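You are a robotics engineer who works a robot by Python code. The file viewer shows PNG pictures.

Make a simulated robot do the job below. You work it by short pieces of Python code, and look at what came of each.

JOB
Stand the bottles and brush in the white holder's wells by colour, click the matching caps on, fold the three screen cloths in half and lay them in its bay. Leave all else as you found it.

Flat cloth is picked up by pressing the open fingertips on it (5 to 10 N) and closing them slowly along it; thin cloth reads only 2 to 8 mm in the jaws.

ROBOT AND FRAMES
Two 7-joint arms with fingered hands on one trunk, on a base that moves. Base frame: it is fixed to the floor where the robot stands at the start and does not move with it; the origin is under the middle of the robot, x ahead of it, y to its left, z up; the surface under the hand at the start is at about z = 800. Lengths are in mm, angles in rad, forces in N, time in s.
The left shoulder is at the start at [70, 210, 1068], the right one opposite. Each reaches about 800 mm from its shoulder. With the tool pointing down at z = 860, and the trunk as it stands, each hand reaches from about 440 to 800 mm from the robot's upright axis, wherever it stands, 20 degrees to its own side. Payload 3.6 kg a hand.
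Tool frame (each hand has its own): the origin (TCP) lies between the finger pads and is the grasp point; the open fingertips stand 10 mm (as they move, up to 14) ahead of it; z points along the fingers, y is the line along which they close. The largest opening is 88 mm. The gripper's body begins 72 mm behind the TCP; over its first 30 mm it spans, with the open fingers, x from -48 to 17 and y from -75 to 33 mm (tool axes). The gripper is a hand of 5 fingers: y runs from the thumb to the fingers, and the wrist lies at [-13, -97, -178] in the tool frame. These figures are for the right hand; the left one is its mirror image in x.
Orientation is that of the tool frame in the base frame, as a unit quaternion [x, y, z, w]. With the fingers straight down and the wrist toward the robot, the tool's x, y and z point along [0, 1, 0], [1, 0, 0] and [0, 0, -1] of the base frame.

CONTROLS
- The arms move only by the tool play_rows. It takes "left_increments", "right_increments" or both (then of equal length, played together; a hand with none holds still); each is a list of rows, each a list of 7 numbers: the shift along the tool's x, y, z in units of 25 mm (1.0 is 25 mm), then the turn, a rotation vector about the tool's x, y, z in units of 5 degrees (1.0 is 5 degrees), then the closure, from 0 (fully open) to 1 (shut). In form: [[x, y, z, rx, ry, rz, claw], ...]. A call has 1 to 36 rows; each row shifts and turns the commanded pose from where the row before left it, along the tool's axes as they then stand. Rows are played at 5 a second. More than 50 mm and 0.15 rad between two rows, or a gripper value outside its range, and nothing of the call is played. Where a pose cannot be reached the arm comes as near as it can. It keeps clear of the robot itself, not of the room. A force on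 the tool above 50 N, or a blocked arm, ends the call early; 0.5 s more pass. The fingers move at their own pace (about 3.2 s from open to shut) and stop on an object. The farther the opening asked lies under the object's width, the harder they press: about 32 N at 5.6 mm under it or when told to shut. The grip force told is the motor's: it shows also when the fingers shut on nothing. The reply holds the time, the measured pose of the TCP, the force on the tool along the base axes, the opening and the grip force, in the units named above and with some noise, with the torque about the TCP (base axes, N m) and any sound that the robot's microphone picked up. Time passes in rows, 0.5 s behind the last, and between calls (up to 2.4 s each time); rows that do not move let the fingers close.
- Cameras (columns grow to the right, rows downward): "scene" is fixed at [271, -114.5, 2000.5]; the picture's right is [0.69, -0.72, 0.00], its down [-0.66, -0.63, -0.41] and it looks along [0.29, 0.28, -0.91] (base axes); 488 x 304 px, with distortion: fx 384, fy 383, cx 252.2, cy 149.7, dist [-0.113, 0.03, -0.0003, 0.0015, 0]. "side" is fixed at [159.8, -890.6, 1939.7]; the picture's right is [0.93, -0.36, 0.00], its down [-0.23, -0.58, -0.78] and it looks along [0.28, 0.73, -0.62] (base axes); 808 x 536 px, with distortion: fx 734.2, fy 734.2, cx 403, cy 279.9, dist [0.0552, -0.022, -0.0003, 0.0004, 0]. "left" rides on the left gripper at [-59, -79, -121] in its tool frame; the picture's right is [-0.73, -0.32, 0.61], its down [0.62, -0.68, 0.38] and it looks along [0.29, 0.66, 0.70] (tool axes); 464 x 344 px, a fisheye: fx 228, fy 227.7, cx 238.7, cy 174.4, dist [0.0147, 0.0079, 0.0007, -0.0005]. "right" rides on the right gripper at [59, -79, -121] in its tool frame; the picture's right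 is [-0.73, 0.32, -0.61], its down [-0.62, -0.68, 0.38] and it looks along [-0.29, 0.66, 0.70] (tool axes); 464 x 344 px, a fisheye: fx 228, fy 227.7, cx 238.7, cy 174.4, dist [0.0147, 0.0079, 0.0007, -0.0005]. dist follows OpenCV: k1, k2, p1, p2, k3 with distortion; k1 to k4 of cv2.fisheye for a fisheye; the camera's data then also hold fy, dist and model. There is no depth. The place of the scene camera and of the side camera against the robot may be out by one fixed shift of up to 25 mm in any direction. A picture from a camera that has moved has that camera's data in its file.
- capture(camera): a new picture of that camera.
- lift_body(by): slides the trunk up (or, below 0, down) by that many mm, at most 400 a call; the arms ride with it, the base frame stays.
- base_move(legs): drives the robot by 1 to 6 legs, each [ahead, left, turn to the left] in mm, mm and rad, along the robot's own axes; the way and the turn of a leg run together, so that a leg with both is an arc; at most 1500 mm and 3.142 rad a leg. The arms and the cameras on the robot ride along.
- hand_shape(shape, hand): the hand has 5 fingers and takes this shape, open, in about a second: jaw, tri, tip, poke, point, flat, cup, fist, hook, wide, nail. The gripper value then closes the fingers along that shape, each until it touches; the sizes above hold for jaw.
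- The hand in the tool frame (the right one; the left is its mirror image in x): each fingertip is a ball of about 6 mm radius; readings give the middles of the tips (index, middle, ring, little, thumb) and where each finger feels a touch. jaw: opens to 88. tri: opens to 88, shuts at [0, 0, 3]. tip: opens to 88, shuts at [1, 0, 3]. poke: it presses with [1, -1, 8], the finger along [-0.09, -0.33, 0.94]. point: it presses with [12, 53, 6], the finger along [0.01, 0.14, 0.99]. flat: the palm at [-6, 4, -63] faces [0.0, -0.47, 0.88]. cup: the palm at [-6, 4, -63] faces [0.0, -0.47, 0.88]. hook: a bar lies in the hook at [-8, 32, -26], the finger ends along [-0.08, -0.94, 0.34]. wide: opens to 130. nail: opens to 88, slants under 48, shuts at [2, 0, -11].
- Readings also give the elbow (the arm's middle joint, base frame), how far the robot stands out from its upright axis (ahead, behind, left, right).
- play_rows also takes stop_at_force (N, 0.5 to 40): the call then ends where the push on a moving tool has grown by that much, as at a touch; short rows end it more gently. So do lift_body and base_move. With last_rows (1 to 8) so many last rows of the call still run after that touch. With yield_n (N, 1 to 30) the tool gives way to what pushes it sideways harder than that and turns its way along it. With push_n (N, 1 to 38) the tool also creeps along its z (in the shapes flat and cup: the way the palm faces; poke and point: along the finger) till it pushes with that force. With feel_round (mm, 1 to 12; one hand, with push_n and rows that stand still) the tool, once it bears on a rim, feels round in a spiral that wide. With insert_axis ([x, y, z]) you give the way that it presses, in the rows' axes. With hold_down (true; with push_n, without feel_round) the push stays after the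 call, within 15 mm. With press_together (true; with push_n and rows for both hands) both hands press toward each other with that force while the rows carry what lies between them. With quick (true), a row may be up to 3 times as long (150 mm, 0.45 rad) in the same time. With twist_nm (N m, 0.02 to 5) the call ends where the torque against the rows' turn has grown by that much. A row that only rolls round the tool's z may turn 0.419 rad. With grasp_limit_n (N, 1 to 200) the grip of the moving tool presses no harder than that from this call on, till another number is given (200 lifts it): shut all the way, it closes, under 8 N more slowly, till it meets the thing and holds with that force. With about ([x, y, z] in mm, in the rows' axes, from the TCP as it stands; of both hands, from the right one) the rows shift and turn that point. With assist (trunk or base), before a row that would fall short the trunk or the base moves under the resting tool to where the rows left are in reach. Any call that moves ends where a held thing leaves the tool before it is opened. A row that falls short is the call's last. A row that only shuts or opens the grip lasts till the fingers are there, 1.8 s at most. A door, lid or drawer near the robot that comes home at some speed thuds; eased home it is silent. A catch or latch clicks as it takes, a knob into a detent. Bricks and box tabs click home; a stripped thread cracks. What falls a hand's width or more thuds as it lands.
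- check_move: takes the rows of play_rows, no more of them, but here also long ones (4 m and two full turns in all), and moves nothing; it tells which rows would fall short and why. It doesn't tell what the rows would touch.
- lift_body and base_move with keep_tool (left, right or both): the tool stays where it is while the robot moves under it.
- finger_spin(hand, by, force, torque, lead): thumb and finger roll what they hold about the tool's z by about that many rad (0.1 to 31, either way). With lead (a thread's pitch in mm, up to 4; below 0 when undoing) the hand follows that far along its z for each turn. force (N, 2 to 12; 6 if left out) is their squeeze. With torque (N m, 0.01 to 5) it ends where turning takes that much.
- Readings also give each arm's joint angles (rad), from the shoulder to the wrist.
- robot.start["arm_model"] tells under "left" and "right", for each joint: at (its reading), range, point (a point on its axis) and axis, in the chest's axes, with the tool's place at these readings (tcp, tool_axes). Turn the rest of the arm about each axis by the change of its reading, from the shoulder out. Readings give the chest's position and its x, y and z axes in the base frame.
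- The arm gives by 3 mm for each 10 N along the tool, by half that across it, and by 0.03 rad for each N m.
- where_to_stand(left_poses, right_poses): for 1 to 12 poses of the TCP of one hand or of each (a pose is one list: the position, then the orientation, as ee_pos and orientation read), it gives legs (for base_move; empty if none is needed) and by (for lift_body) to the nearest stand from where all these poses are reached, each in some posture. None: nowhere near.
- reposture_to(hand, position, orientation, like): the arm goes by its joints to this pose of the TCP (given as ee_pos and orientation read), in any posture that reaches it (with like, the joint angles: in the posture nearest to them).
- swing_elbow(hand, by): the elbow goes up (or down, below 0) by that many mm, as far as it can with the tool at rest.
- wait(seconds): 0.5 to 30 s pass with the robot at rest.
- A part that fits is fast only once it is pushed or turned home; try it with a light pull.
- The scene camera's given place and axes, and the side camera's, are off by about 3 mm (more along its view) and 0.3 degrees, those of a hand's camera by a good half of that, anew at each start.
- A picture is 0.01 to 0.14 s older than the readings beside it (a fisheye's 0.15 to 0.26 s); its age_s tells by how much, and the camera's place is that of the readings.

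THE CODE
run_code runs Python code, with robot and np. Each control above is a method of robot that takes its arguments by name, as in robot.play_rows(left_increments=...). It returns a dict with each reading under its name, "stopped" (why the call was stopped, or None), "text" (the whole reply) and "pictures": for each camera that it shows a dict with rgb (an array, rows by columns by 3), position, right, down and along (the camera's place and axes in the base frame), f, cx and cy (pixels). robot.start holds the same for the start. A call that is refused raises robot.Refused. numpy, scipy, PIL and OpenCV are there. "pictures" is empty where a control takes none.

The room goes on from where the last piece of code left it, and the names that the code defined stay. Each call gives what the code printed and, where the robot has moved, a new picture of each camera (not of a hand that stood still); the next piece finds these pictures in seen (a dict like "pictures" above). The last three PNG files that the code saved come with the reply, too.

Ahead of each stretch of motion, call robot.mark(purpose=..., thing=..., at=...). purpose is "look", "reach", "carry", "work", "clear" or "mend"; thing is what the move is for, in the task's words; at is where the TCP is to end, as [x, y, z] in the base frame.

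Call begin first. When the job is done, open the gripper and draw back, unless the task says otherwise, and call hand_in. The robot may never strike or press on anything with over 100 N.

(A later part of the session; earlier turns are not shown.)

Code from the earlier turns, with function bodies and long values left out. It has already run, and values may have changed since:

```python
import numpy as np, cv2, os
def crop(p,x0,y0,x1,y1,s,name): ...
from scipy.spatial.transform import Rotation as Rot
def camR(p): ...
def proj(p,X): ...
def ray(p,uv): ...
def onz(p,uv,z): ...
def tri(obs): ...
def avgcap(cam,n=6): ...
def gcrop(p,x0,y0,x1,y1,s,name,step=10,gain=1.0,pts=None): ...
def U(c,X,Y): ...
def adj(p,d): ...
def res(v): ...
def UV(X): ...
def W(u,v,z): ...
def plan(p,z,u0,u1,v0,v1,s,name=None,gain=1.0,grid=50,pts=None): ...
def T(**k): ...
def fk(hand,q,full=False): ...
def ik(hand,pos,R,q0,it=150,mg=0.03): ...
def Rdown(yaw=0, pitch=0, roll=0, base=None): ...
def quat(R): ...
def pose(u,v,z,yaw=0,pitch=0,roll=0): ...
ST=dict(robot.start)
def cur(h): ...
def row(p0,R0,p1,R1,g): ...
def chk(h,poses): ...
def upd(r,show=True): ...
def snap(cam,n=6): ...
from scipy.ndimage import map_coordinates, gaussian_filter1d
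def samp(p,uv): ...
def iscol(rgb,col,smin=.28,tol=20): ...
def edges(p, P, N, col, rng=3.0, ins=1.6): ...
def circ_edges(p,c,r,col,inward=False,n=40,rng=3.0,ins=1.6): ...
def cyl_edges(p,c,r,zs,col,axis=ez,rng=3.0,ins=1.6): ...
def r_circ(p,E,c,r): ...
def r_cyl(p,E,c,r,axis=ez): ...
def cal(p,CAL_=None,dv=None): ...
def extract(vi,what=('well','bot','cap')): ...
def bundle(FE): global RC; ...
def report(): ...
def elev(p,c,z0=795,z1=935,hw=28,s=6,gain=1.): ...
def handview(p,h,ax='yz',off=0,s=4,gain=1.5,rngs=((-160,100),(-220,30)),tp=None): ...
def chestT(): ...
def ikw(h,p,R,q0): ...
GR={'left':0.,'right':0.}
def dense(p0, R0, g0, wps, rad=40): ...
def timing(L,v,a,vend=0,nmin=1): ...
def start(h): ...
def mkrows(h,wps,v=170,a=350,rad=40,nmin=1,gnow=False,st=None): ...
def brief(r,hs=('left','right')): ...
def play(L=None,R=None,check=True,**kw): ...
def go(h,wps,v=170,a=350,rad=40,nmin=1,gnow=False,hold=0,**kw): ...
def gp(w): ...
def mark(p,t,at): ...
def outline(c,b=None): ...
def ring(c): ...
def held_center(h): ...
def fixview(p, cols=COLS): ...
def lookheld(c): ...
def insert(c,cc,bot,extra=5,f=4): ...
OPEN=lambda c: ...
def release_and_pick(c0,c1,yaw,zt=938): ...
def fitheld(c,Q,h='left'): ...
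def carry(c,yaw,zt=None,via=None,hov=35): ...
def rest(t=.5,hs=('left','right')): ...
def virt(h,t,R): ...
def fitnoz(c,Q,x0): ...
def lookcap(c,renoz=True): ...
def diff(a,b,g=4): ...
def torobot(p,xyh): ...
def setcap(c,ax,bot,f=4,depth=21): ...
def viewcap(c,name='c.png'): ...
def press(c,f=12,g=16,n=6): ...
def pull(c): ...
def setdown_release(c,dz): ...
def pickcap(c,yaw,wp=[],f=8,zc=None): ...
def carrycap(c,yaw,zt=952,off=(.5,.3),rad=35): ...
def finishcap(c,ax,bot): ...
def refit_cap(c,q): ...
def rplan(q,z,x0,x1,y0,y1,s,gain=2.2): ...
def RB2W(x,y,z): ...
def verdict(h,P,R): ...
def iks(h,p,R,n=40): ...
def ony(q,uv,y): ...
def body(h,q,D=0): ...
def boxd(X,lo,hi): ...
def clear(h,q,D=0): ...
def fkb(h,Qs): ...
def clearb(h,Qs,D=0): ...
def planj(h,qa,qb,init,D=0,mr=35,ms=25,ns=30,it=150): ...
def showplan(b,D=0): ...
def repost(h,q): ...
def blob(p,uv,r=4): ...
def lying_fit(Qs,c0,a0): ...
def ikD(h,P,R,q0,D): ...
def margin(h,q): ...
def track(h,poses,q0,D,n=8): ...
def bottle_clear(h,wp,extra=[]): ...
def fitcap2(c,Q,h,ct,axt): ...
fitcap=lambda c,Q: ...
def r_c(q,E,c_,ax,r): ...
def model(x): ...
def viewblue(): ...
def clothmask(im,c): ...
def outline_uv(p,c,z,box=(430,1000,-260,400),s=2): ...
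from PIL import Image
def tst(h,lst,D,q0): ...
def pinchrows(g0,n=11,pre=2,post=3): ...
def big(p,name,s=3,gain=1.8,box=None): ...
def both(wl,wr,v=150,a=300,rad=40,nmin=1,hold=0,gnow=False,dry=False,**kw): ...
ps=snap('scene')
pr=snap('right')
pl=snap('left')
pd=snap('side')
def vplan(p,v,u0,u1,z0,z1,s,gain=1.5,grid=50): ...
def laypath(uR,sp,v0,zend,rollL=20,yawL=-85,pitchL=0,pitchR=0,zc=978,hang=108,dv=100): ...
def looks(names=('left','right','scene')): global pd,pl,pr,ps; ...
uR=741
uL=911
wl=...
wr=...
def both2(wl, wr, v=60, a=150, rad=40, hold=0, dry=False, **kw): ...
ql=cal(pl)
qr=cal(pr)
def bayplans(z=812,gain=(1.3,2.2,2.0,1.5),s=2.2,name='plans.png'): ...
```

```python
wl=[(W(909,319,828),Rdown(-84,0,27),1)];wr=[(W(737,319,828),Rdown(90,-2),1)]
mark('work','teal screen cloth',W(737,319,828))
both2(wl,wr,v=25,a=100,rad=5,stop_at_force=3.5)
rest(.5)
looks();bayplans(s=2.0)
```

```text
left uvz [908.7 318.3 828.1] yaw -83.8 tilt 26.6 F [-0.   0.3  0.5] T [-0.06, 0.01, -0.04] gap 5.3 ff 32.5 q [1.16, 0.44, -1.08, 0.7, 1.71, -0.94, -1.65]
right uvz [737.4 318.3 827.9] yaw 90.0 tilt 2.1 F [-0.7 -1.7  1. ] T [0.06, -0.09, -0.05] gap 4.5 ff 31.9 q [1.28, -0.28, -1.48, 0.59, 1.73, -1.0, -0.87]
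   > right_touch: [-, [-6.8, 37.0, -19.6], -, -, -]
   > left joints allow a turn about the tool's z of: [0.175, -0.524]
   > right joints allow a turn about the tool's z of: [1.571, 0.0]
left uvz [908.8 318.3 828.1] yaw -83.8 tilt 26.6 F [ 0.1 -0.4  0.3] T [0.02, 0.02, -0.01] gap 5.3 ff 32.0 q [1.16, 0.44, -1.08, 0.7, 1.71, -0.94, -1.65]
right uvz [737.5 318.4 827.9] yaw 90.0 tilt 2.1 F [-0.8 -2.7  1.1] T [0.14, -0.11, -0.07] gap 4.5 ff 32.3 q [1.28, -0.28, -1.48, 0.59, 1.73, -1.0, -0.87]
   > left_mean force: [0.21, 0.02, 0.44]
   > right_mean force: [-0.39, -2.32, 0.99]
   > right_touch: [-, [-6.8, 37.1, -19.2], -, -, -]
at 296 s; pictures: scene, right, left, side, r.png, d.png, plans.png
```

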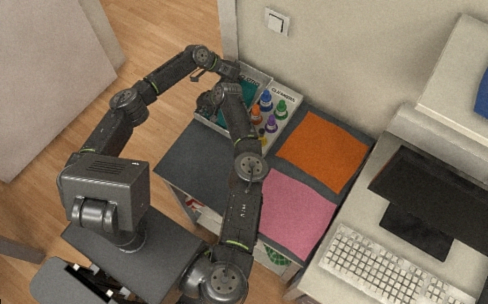

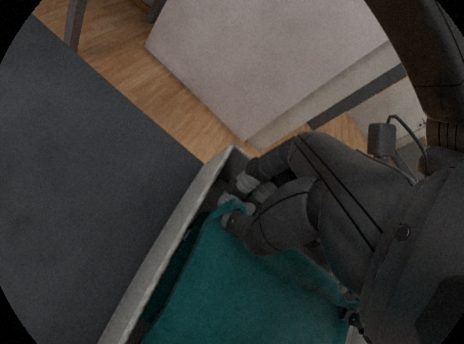

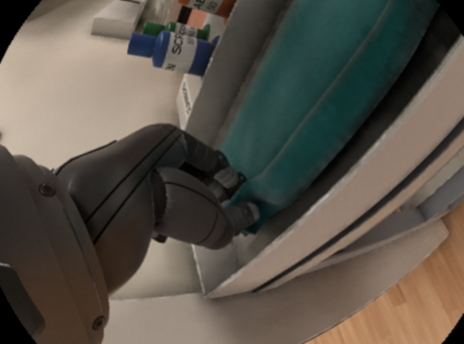

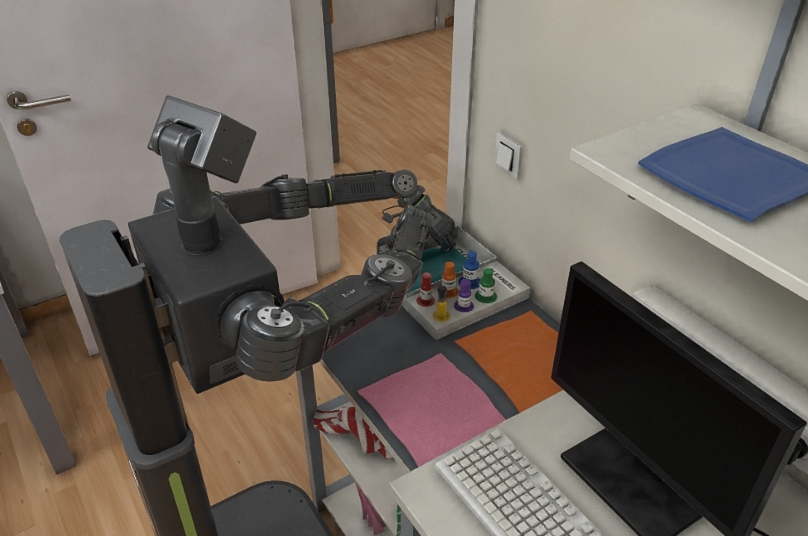

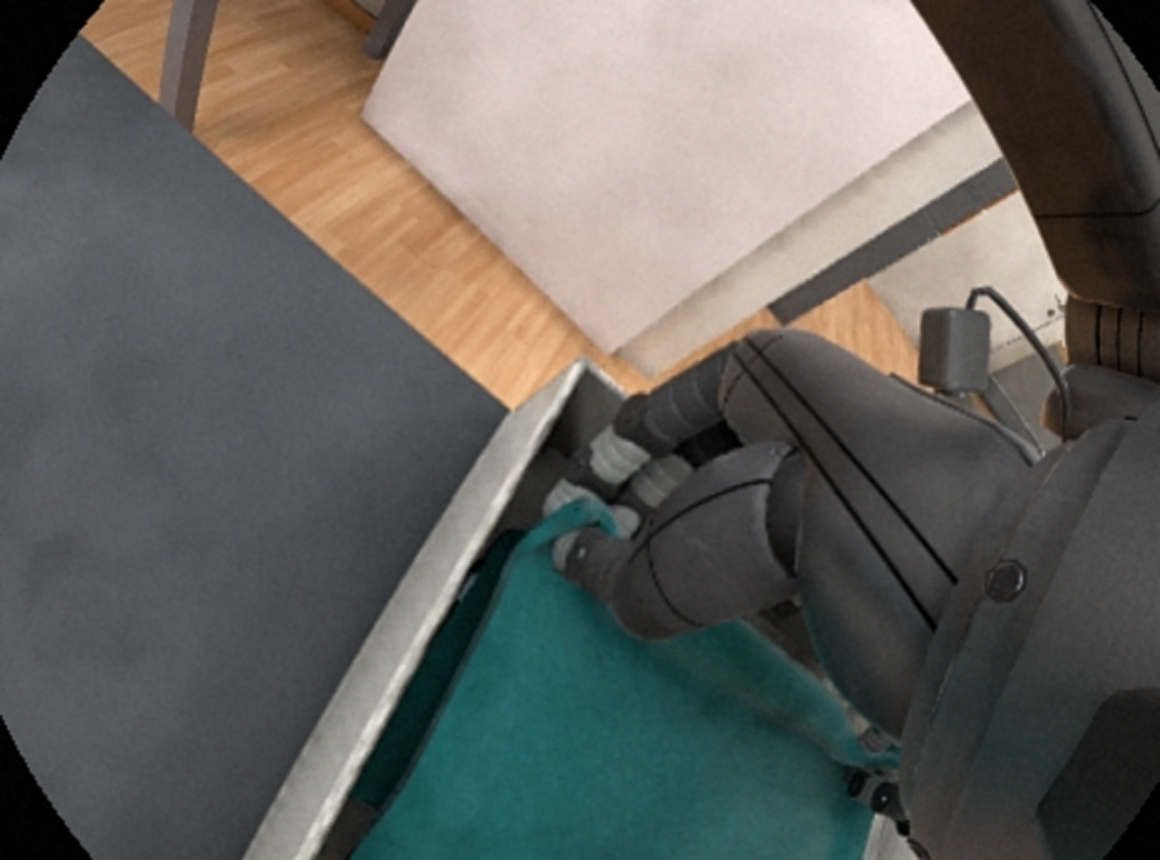

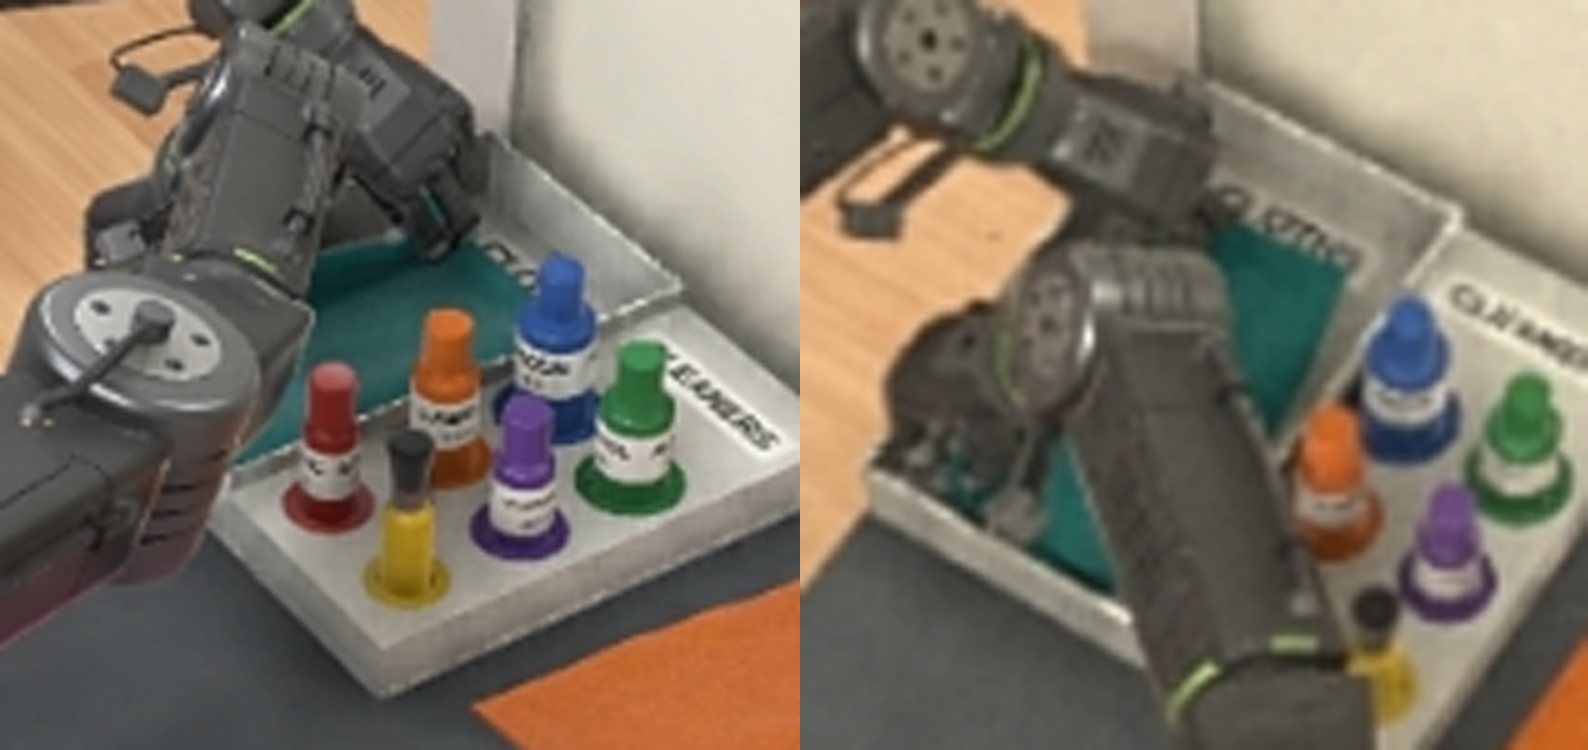

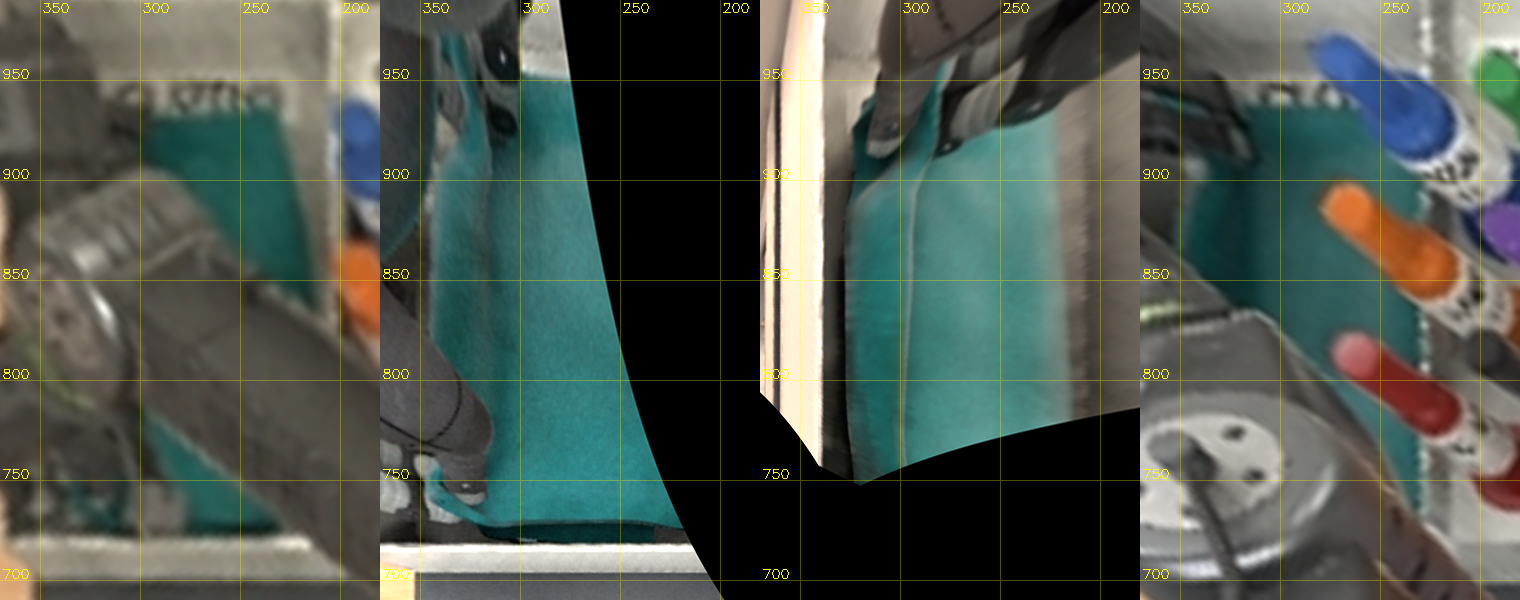

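```python
g=gp(26)
wl=[(W(909,316,831),Rdown(-84,0,27),.93),(W(909,314,836),Rdown(-84,0,27),g),(W(905,314,870),Rdown(-84,0,26),gp(34)),(W(880,300,925),Rdown(-84,0,20),gp(45))]
wr=[(W(737,315,831),Rdown(90,-2),.93),(W(737,312,836),Rdown(90,-2),g),(W(737,312,870),Rdown(90,-1),gp(34)),(W(725,295,925),Rdown(90,0),gp(45))]
def release_rows(h,wps,n0=5,v=110,a=250,nmin=1):
    # n0 slow rows through the first two points while the fingers open, then on
    p,R=cur(h);rows=[];g0=GR[h];p1,R1,g1=wps[0][:3]
    for t in np.linspace(0,1,n0+1)[1:]:
        pt=cur(h)[0]+(p1-cur(h)[0])*min(1,t*1.25);Rt=Rot.from_rotvec(Rot.from_matrix(R1@cur(h)[1].T).as_rotvec()*t).as_matrix()@cur(h)[1]
        rows.append(row(p,R,pt,Rt,g0+(g1-g0)*min(1,t*1.25)));p,R=pt,Rt
    keep=GR[h];GR[h]=g1;rows+=mkrows(h,wps[1:],v,a,nmin=nmin,st=(p,R));GR[h]=keep
    return rows
Lr=release_rows('left',wl[1:],6);Rr=release_rows('right',wr[1:],6)
mark('clear','teal screen cloth',W(725,295,925))
play(L=Lr,R=Rr);rest(.5)
looks();bayplans(s=2.0,gain=(1.3,1.6,1.6,1.4))
```

```text
left uvz [879.1 300.8 924.5] yaw -83.8 tilt 20.5 F [0.4 0.2 0.2] T [-0.01, 0.04, -0.05] gap 44.2 ff 0.2 q [1.31, 0.57, -1.15, 1.01, 1.7, -1.1, -1.29]
right uvz [724.3 296.1 924.1] yaw 89.6 tilt 0.4 F [-1.5  0.4 -0.1] T [-0.03, -0.18, -0.11] gap 43.5 ff 0.0 q [1.45, -0.05, -1.48, 1.04, 1.74, -1.03, -0.58]
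   > left joints allow a turn about the tool's z of: [0.349, -1.222]
   > right joints allow a turn about the tool's z of: [1.92, -0.349]
left uvz [879.1 300.7 924.6] yaw -83.8 tilt 20.5 F [0.1 0.2 0. ] T [-0.03, 0.02, -0.04] gap 44.2 ff 0.0 q [1.31, 0.57, -1.15, 1.01, 1.7, -1.1, -1.29]
right uvz [724.3 296.2 924. ] yaw 89.6 tilt 0.4 F [-1.1  0.   0. ] T [0.02, -0.13, -0.08] gap 43.5 ff 0.0 q [1.45, -0.05, -1.48, 1.03, 1.74, -1.03, -0.58]
   > left_mean force: [0.27, 0.2, -0.05]
   > right_mean force: [-1.24, -0.13, -0.08]
at 301 s; pictures: scene, right, left, side, r.png, d.png, plans.png
```

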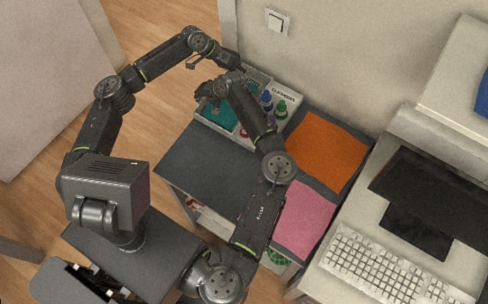

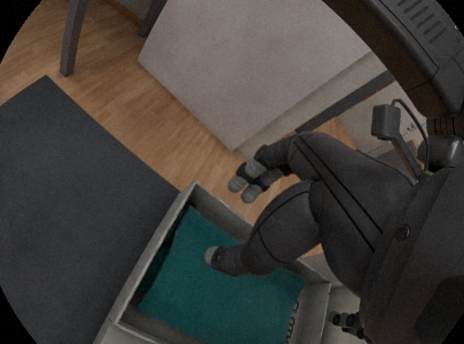

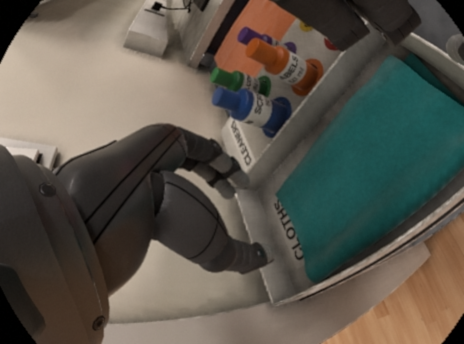

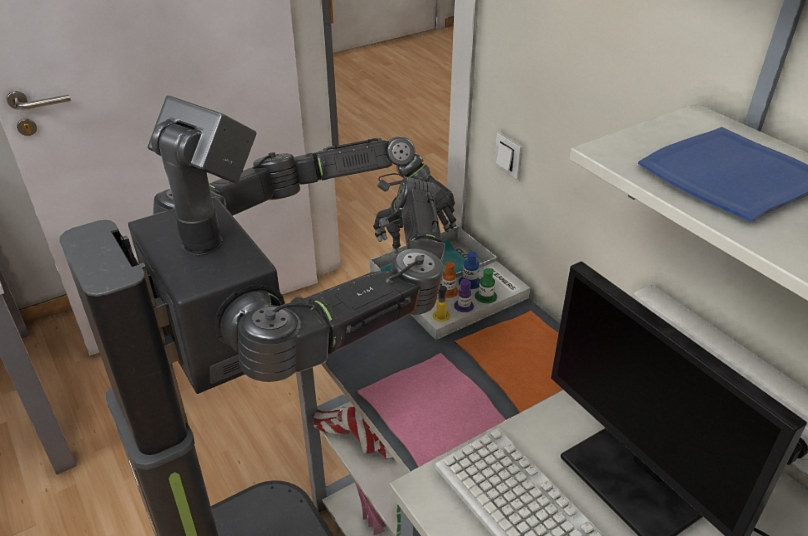

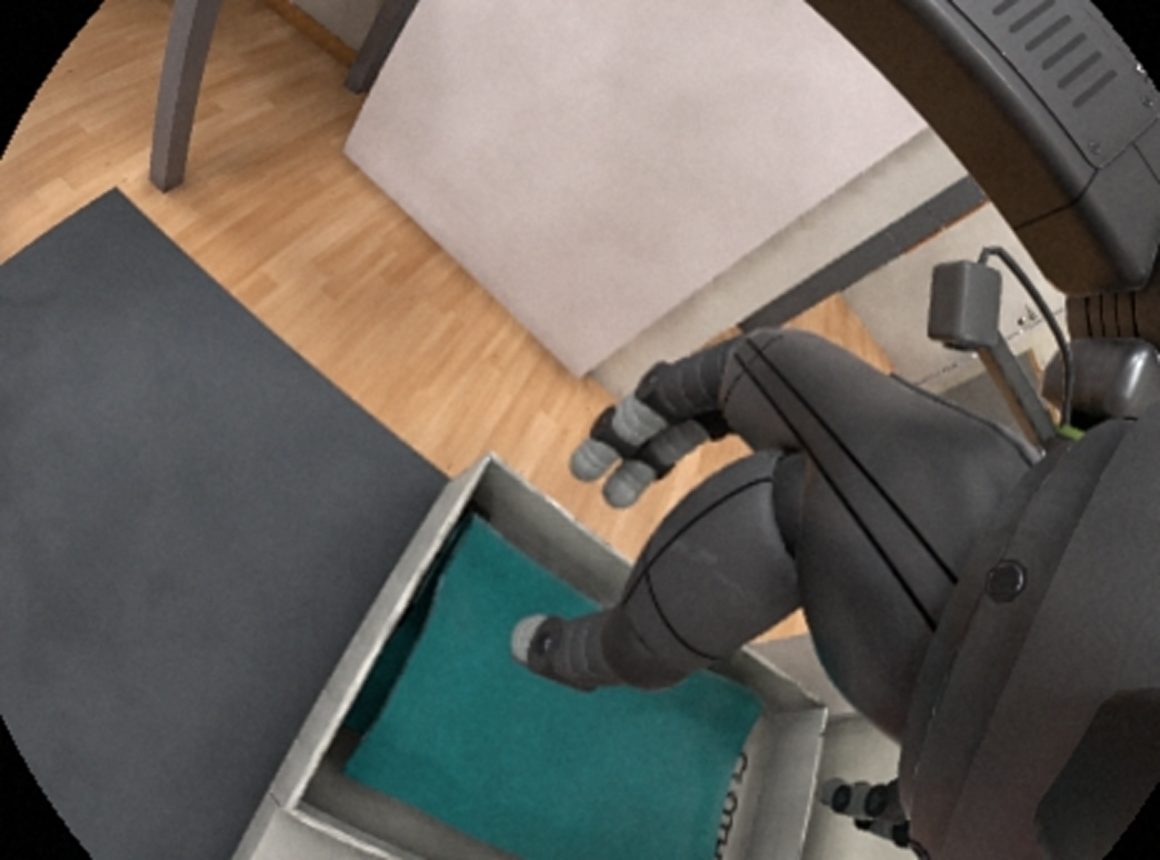

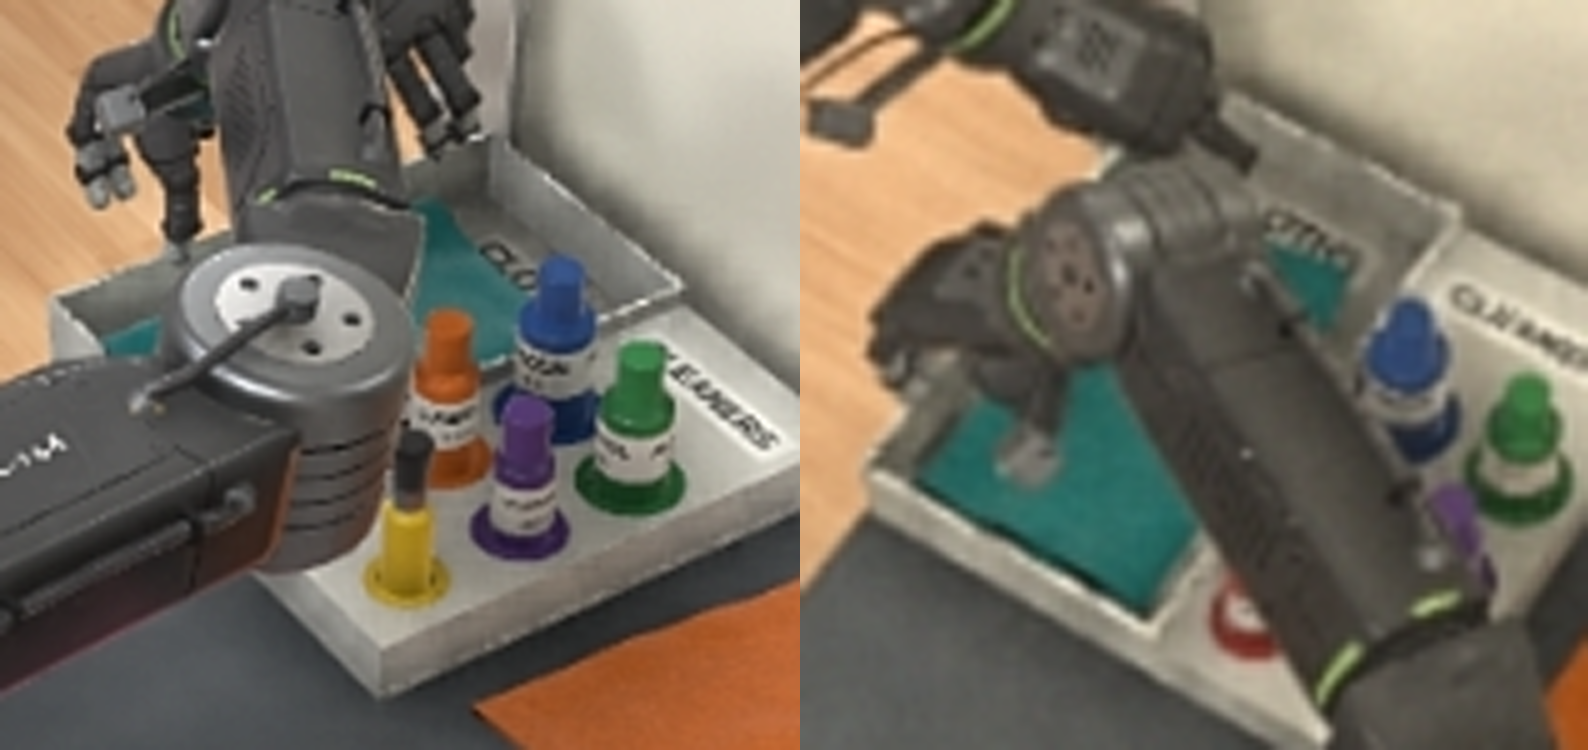

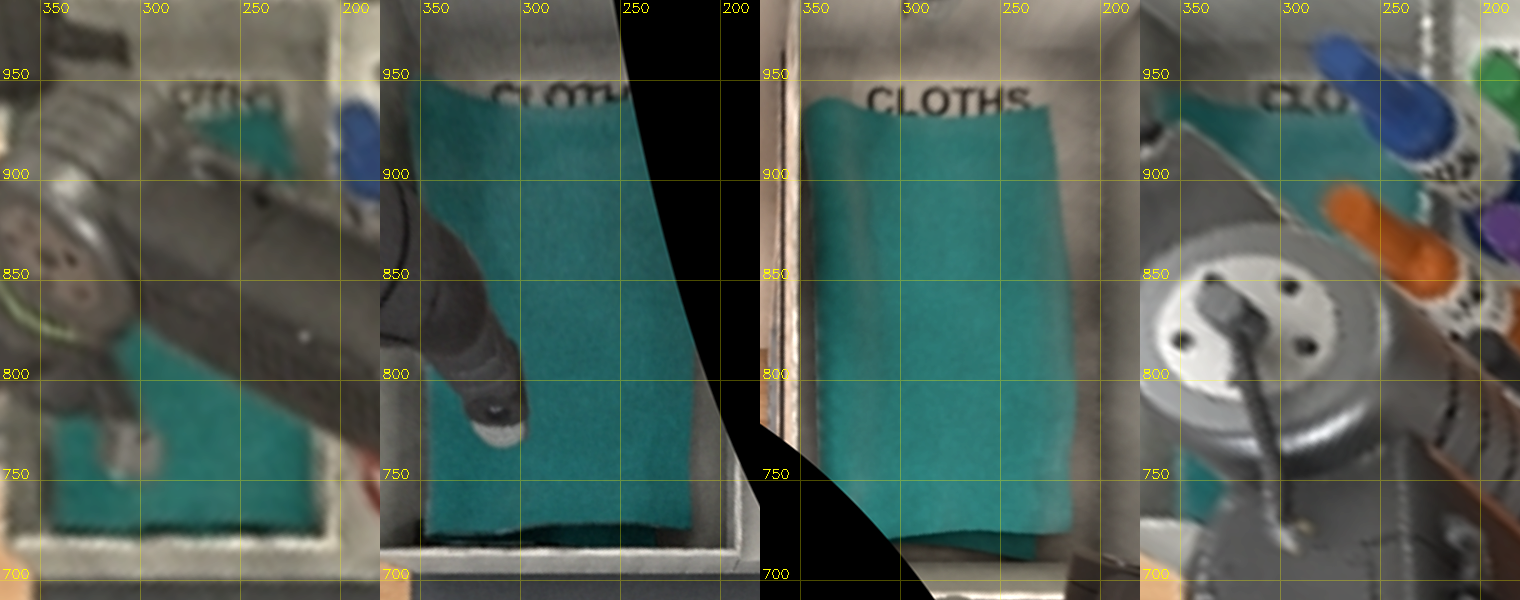

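```python
a=plan(cal(ps),805,450,980,-260,80,2,gain=1.3);b=plan(cal(pd),805,450,980,-260,80,2,gain=1.3)
Image.fromarray(np.hstack([a,b])).save('plans.png')
def spans(p,c,us,vs,box=(450,980,-260,80),z=805,s=2):
    im=plan(p,z,*box,s,grid=0);m=cv2.morphologyEx(clothmask(im,c),cv2.MORPH_OPEN,np.ones((5,5),np.uint8))
    for u in us:
        k=np.nonzero(m[int((box[1]-u)*s)])[0]
        if len(k): print('  u',u,'v %.1f..%.1f'%(box[3]-k.max()/s,box[3]-k.min()/s),end=';')
    for v in vs:
        k=np.nonzero(m[:,int((box[3]-v)*s)])[0]
        if len(k): print('  v',v,'u %.1f..%.1f'%(box[1]-k.max()/s,box[1]-k.min()/s),end=';')
    print()
for p in(ps,pd):
    print(p['cam']);spans(cal(p),'pink',[490,502,590,672,682],[-100]);spans(cal(p),'orange',[745,755,840,915,925],[-93])
```

```text
scene
  u 490 v -223.5..-98.0;  u 502 v -224.5..-97.0;  u 590 v -231.5..-80.0;  u 672 v -228.0..-60.0;  u 682 v -224.0..-60.5;  v -100 u 483.0..697.5;
  u 745 v -211.0..-41.0;  u 755 v -212.0..-27.0;  u 840 v -223.0..32.0;  u 915 v -222.5..23.5;  u 925 v -222.0..24.0;  v -93 u 735.0..947.0;
side
  u 490 v -201.0..28.0;  u 502 v -201.0..28.5;  u 590 v -202.0..28.0;  u 672 v -202.0..26.0;  u 682 v -201.5..26.5;  v -100 u 481.0..931.0;
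  u 745 v -201.0..35.5;  u 755 v -201.0..35.0;  u 840 v -188.5..30.5;  u 915 v -95.0..22.0;  u 925 v -86.5..22.0;  v -93 u 735.5..917.5;
at 301 s; pictures: plans.png
```

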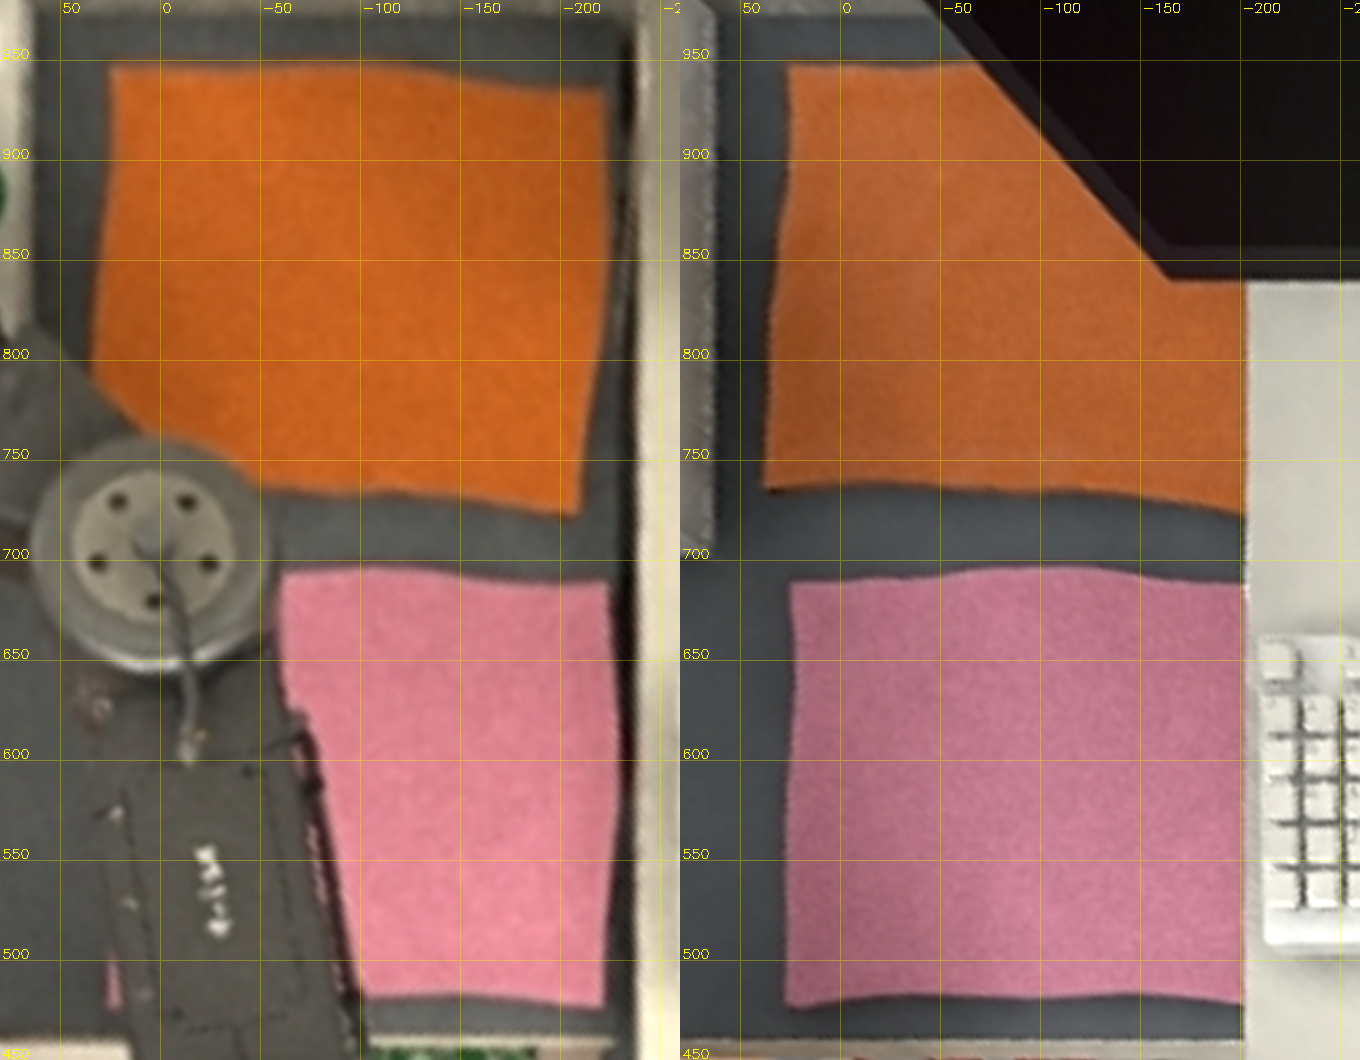

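```python
g=gp(56)
wr=[(W(675,235,962),Rdown(90),gp(50)),(W(515,-75,950),Rdown(90),g),(W(502,-101.5,880),Rdown(90),g),(W(502,-101.5,826),Rdown(90),g)]
wl=[(W(845,235,962),Rdown(-86,0,14),gp(50)),(W(688,-75,950),Rdown(-90),g),(W(675,-101.5,880),Rdown(-90),g),(W(675,-101.5,826),Rdown(-90),g)]
print(bottle_clear('left',wl),bottle_clear('right',wr))
both2(wl,wr,v=170,a=300,rad=50,dry=True)
mark('reach','pink screen cloth',W(502,-101.5,826))
both2(wl,wr,v=170,a=300,rad=50,hold=1)
ps=snap('scene');pr=snap('right');pl=snap('left')
a=plan(cal(ps),805,450,730,-260,60,1.6,gain=1.3);b=plan(cal(pr),805,450,730,-260,60,1.6,gain=1.5);c=plan(cal(pl),805,450,730,-260,60,1.6,gain=1.3)
Image.fromarray(np.hstack([a,b,c])).save('plans.png')
```

```text
[ 88.  78.  72.  61.  47.  34.  27.  88. 125. 140. 138. 138. 137. 131. 125. 123. 122.] [ 94.  84.  78.  75.  77.  89. 110. 185. 217. 232. 236. 236. 237. 244. 247. 247. 247.]
21 every row is in reach
left fingertips at the last pose, as now bent (base frame): [[678.0, 5.0, 822.0], [693.0, 8.0, 822.0], [700.0, 44.0, 873.0], [710.0, 47.0, 878.0], [675.0, 63.0, 823.0]]
right fingertips at the last pose, as now bent (base frame): [[501.0, 26.0, 822.0], [515.0, 29.0, 822.0], [53
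left uvz [ 672.8 -102.8  826. ] yaw -90.4 tilt 0.3 F [0.2 0.5 1.8] T [0.05, -0.03, -0.04] gap 55.9 ff 0.1 q [1.26, -0.17, -1.56, 1.0, 1.58, -0.87, -0.52]
right uvz [ 503.6 -102.3  825.3] yaw 90.0 tilt 0.3 F [-0.7  0.2 -0.1] T [-0.03, -0.11, -0.04] gap 54.5 ff 0.2 q [1.09, 1.46, -1.58, 2.28, 1.77, -0.8, -1.01]
   > left joints allow a turn about the tool's z of: [0.349, -1.571]
   > right joints allow a turn about the tool's z of: [0.698, -3.316]
at 306 s; pictures: scene, right, left, side, plans.png
```

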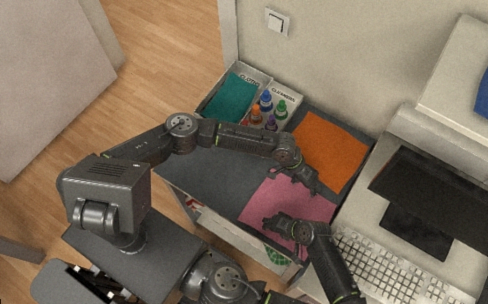

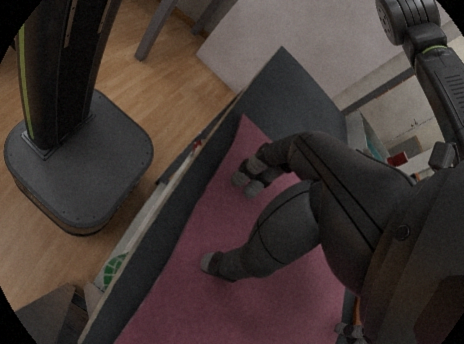

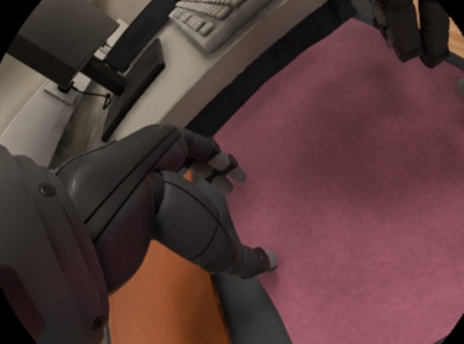

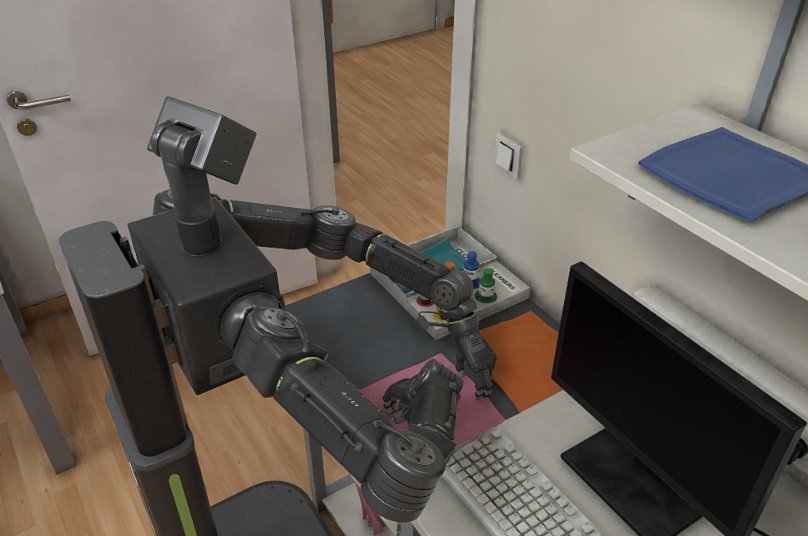

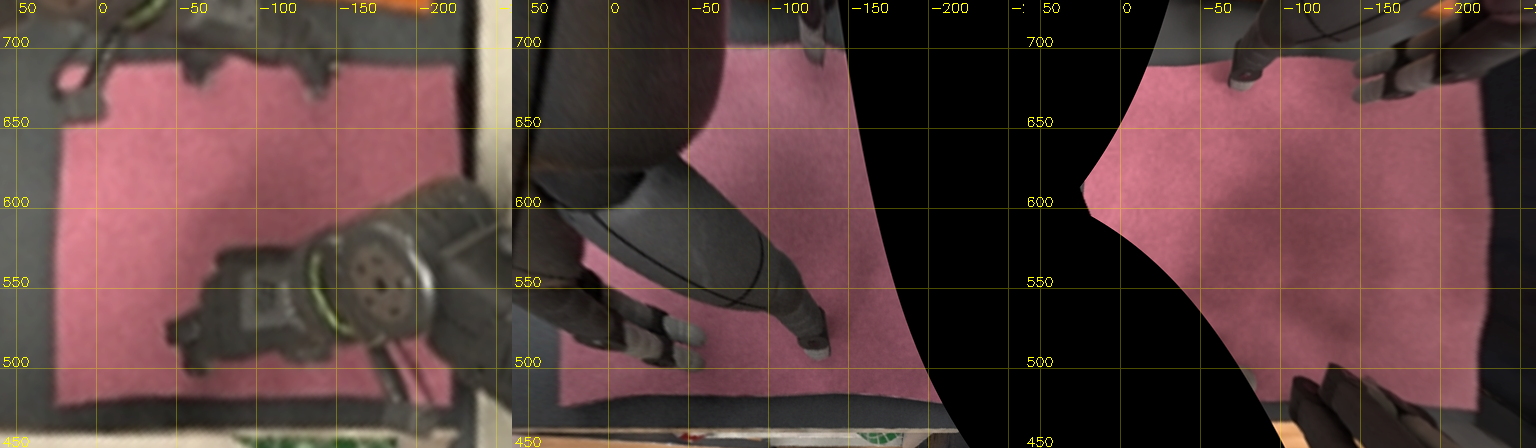

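```python
g=gp(56)
mark('reach','pink screen cloth',W(502,-101.5,812))
both2([(W(675,-101.5,818),Rdown(-90),g),(W(675,-101.5,808),Rdown(-90),g)],[(W(502.5,-101.5,818),Rdown(90),g),(W(502.5,-101.5,808),Rdown(90),g)],v=40,a=150,rad=4,stop_at_force=4)
mark('work','pink screen cloth',W(502,-101.5,812))
r=play(L=pinchrows(g,pre=3),R=pinchrows(g,pre=3),push_n=7,check=False)
print(ST['left_fingertips'],ST['right_fingertips'])
ps=snap('scene');pr=snap('right');pl=snap('left')
a=plan(cal(ps),805,450,730,-260,60,1.6,gain=1.3);b=plan(cal(pr),805,450,730,-260,60,1.6,gain=1.5);c=plan(cal(pl),805,450,730,-260,60,1.6,gain=1.3)
Image.fromarray(np.hstack([a,b,c])).save('plans.png')
```

```text
STOPPED: stopped in row 4 (right hand): the force on the tool changed by as much as was asked; the commanded pose now lies on the row's line, as far along as the tool got
left uvz [ 675.5 -101.5  812.9] yaw -90.0 tilt 0.4 F [-1.1 -0.1  1.3] T [-0.01, -0.07, 0.01] gap 56.4 ff 0.1 q [1.23, -0.18, -1.56, 0.97, 1.57, -0.86, -0.54]
right uvz [ 502.3 -101.   812.4] yaw 89.9 tilt 0.4 F [ 0.3 -0.1  1.9] T [0.03, 0.04, 0.0] gap 54.5 ff 0.1 q [1.06, 1.44, -1.59, 2.26, 1.75, -0.77, -1.02]
   > left joints allow a turn about the tool's z of: [0.349, -1.571]
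   > right joints allow a turn about the tool's z of: [0.524, -3.142]
   > stopped in row 4 (right hand): the force on the tool changed by as much as was asked; the commanded pose now lies on the row's line, as far along as the tool got
left uvz [ 675.2 -102.5  810.9] yaw -89.8 tilt 0.2 F [ 0.8 -4.6  6.9] T [-0.12, -0.01, 0.03] gap 6.4 ff 31.7 q [1.23, -0.18, -1.56, 0.96, 1.57, -0.85, -0.54]
right uvz [ 503.1 -100.4  811. ] yaw 90.0 tilt 0.3 F [3.7 0.2 7.5] T [0.17, 0.04, -0.01] gap 6.9 ff 32.0 q [1.05, 1.44, -1.59, 2.25, 1.75, -0.77, -1.02]
   > left_mean force: [0.64, -2.02, 6.43]
   > right_mean force: [0.71, 1.21, 6.47]
   > left joints allow a turn about the tool's z of: [0.349, -1.571]
   > right joints allow a turn about the tool's z of: [0.524, -3.142]
[[-6.8, 10.8, 2.6], [7.1, 8.0, 1.5], [21.3, -4.4, -54.8], [30.9, -5.4, -59.0], [-1.0, -1.1, -0.4]] [[6.7, 8.8, 2.2], [-7.2, 9.9, 2.4], [-20.7, -3.7, -55.7], [-31.3, -4.4, -58.9], [0.5, -0.4, 0.4]]
at 316 s; pictures: scene, right, left, side, plans.png
```

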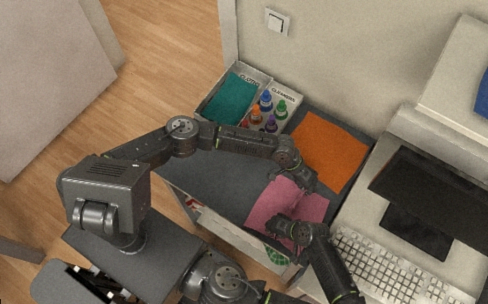

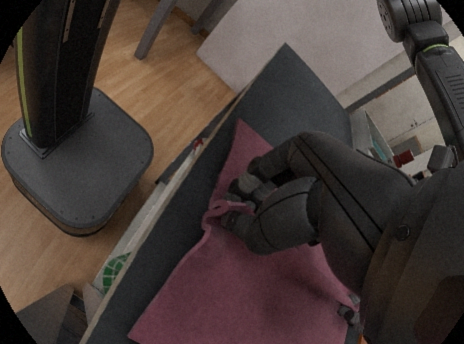

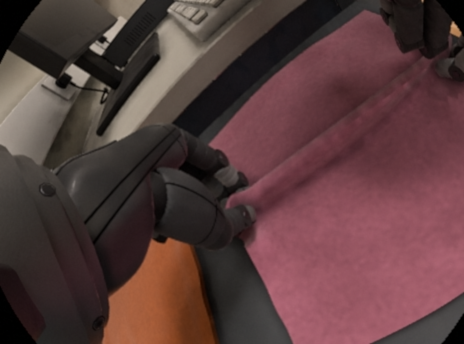

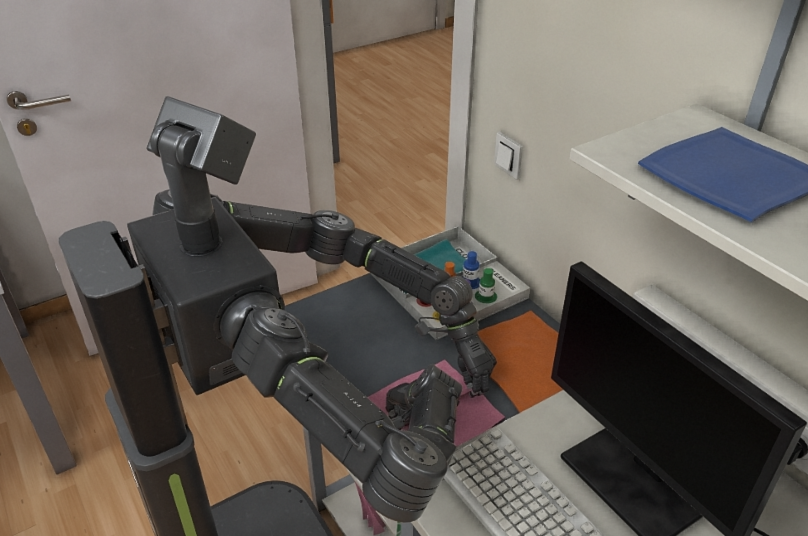

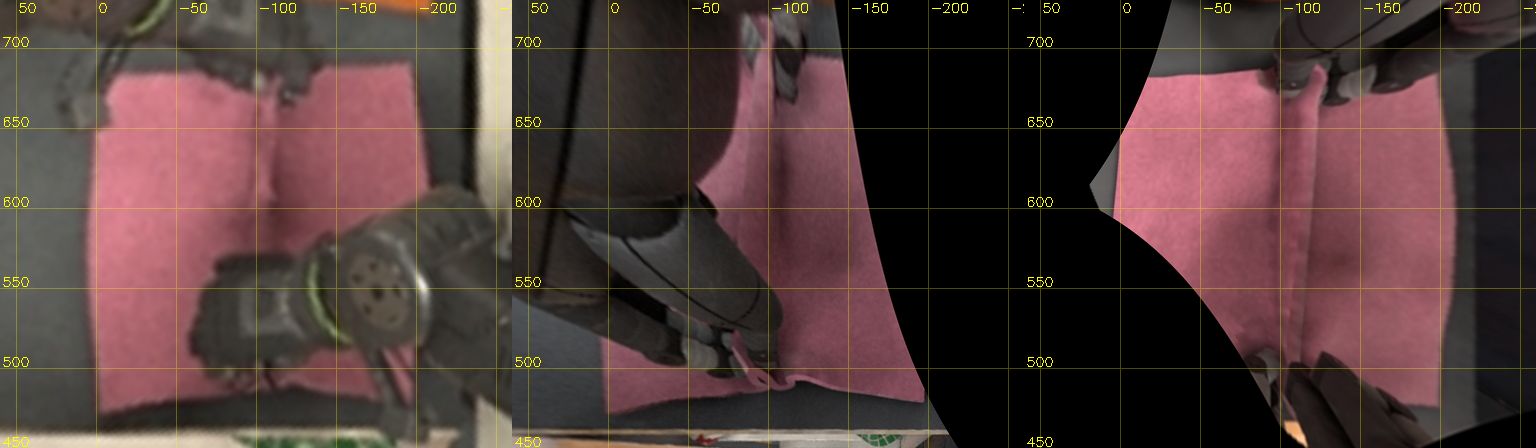

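```python
wr=[(W(503,-100,905),Rdown(90),1),(W(503,-40,984),Rdown(90),1),(W(510,226,984),Rdown(90),1),(W(741,219,984),Rdown(90),1),(W(741,219,938),Rdown(90),1)]
wl=[(W(675,-102,907),Rdown(-90),1),(W(675,-40,987),Rdown(-90),1),(W(682,226,987),Rdown(-90),1),(W(912,217,987),Rdown(-84,5,21),1),(W(912,217,941),Rdown(-84,10,25),1)]
print(bottle_clear('left',wl),bottle_clear('right',wr))
o=both2(wl,wr,v=150,a=250,rad=45,dry=True,hold=1)
p,R=cur('left');tr=[]
for r_ in o[0]:
    p=p+R@(np.array(r_[:3])*25);R=R@Rot.from_rotvec(np.radians(np.array(r_[3:6])*5)).as_matrix();tr.append(np.round(UV(p)).tolist())
print(tr)
```

```text
[122. 123. 127. 136. 143. 143. 140. 137. 125. 109.  80.  69.  79.  79.  75.  73.  69.  67.  62.  47.  45.  44.] [246. 246. 246. 245. 241. 236. 235. 234. 229. 221. 203. 198. 204. 202. 187. 147.  98.  72.  56.  32.  30.  28.]
30 every row is in reach
left fingertips at the last pose, as now bent (base frame): [[849.0, 383.0, 936.0], [860.0, 391.0, 943.0], [842.0, 408.0, 997.0], [849.0, 412.0, 1005.0], [850.0, 396.0, 939.0]]
right fingertips at the last pose, as now bent (base frame): [[673.0, 369.0, 931.0], [687.0, 372.0, 9
[[675.0, -102.0, 817.0], [675.0, -102.0, 832.0], [675.0, -102.0, 857.0], [675.0, -102.0, 886.0], [675.0, -95.0, 913.0], [675.0, -79.0, 937.0], [675.0, -61.0, 960.0], [675.0, -41.0, 980.0], [676.0, -15.0, 987.0], [676.0, 15.0, 987.0], [677.0, 44.0, 987.0], [678.0, 73.0, 987.0], [679.0, 103.0, 987.0], [680.0, 132.0, 987.0], [680.0, 162.0, 987.0], [681.0, 191.0, 987.0], [685.0, 217.0, 987.0], [706.0, 225.0, 987.0], [735.0, 224.0, 987.0], [764.0, 223.0, 987.0], [793.0, 222.0, 987.0], [823.0, 220.0, 987.0], [852.0, 219.0, 987.0], [881.0, 218.0, 987.0], [904.0, 217.0, 983.0], [911.0, 217.0, 969.0], [912.0, 217.0, 954.0], [912.0, 217.0, 945.0],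 [912.0, 217.0, 941.0], [912.0, 217.0, 941.0]]
at 316 s; pictures: scene, side
```

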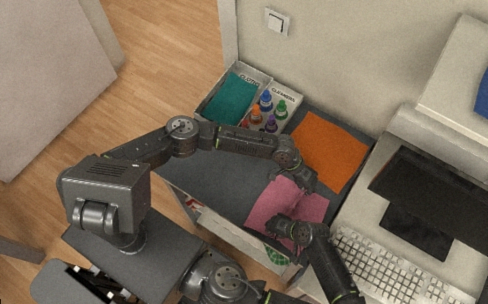

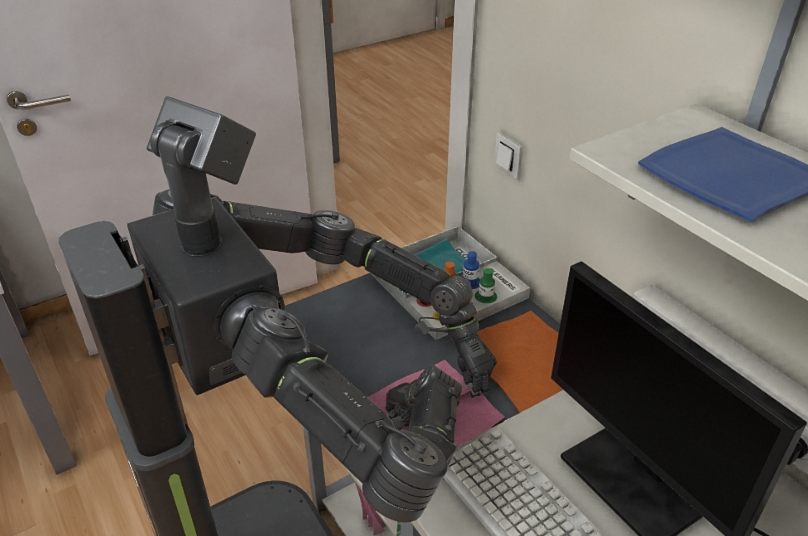

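```python
wr=[(W(503,-100,925),Rdown(90),1),(W(503,-40,986),Rdown(90),1),(W(510,226,986),Rdown(90),1),(W(747,220,986),Rdown(90),1),(W(747,220,941),Rdown(90),1)]
wl=[(W(675,-102,925),Rdown(-90),1),(W(675,-40,987),Rdown(-90),1),(W(682,226,987),Rdown(-90),1),(W(918,218,987),Rdown(-83,5,22),1),(W(918,218,942),Rdown(-83,10,26),1)]
mark('carry','pink screen cloth',W(747,220,938))
both2(wl,wr,v=150,a=250,rad=45,hold=2)
looks()
```

```text
left uvz [917.9 220.2 941.8] yaw -82.9 tilt 27.6 F [-2.2  0.6 -1.3] T [-0.14, -0.02, 0.03] gap 3.9 ff 31.4 q [1.33, 0.4, -1.19, 0.87, 1.8, -0.89, -1.34]
right uvz [746.1 221.7 936.6] yaw 90.2 tilt 0.4 F [ 1.7 -0.   0.1] T [0.02, -0.02, -0.01] gap 6.2 ff 32.1 q [1.42, 0.13, -1.38, 1.15, 1.73, -1.13, -0.66]
   > left_mean force: [-1.77, -0.08, -1.27]
   > right_mean force: [2.04, 0.54, 0.13]
   > left joints allow a turn about the tool's z of: [0.349, -0.349]
   > right joints allow a turn about the tool's z of: [2.269, -0.524]
at 323 s; pictures: scene, right, left, side, l.png, r.png, d.png
```

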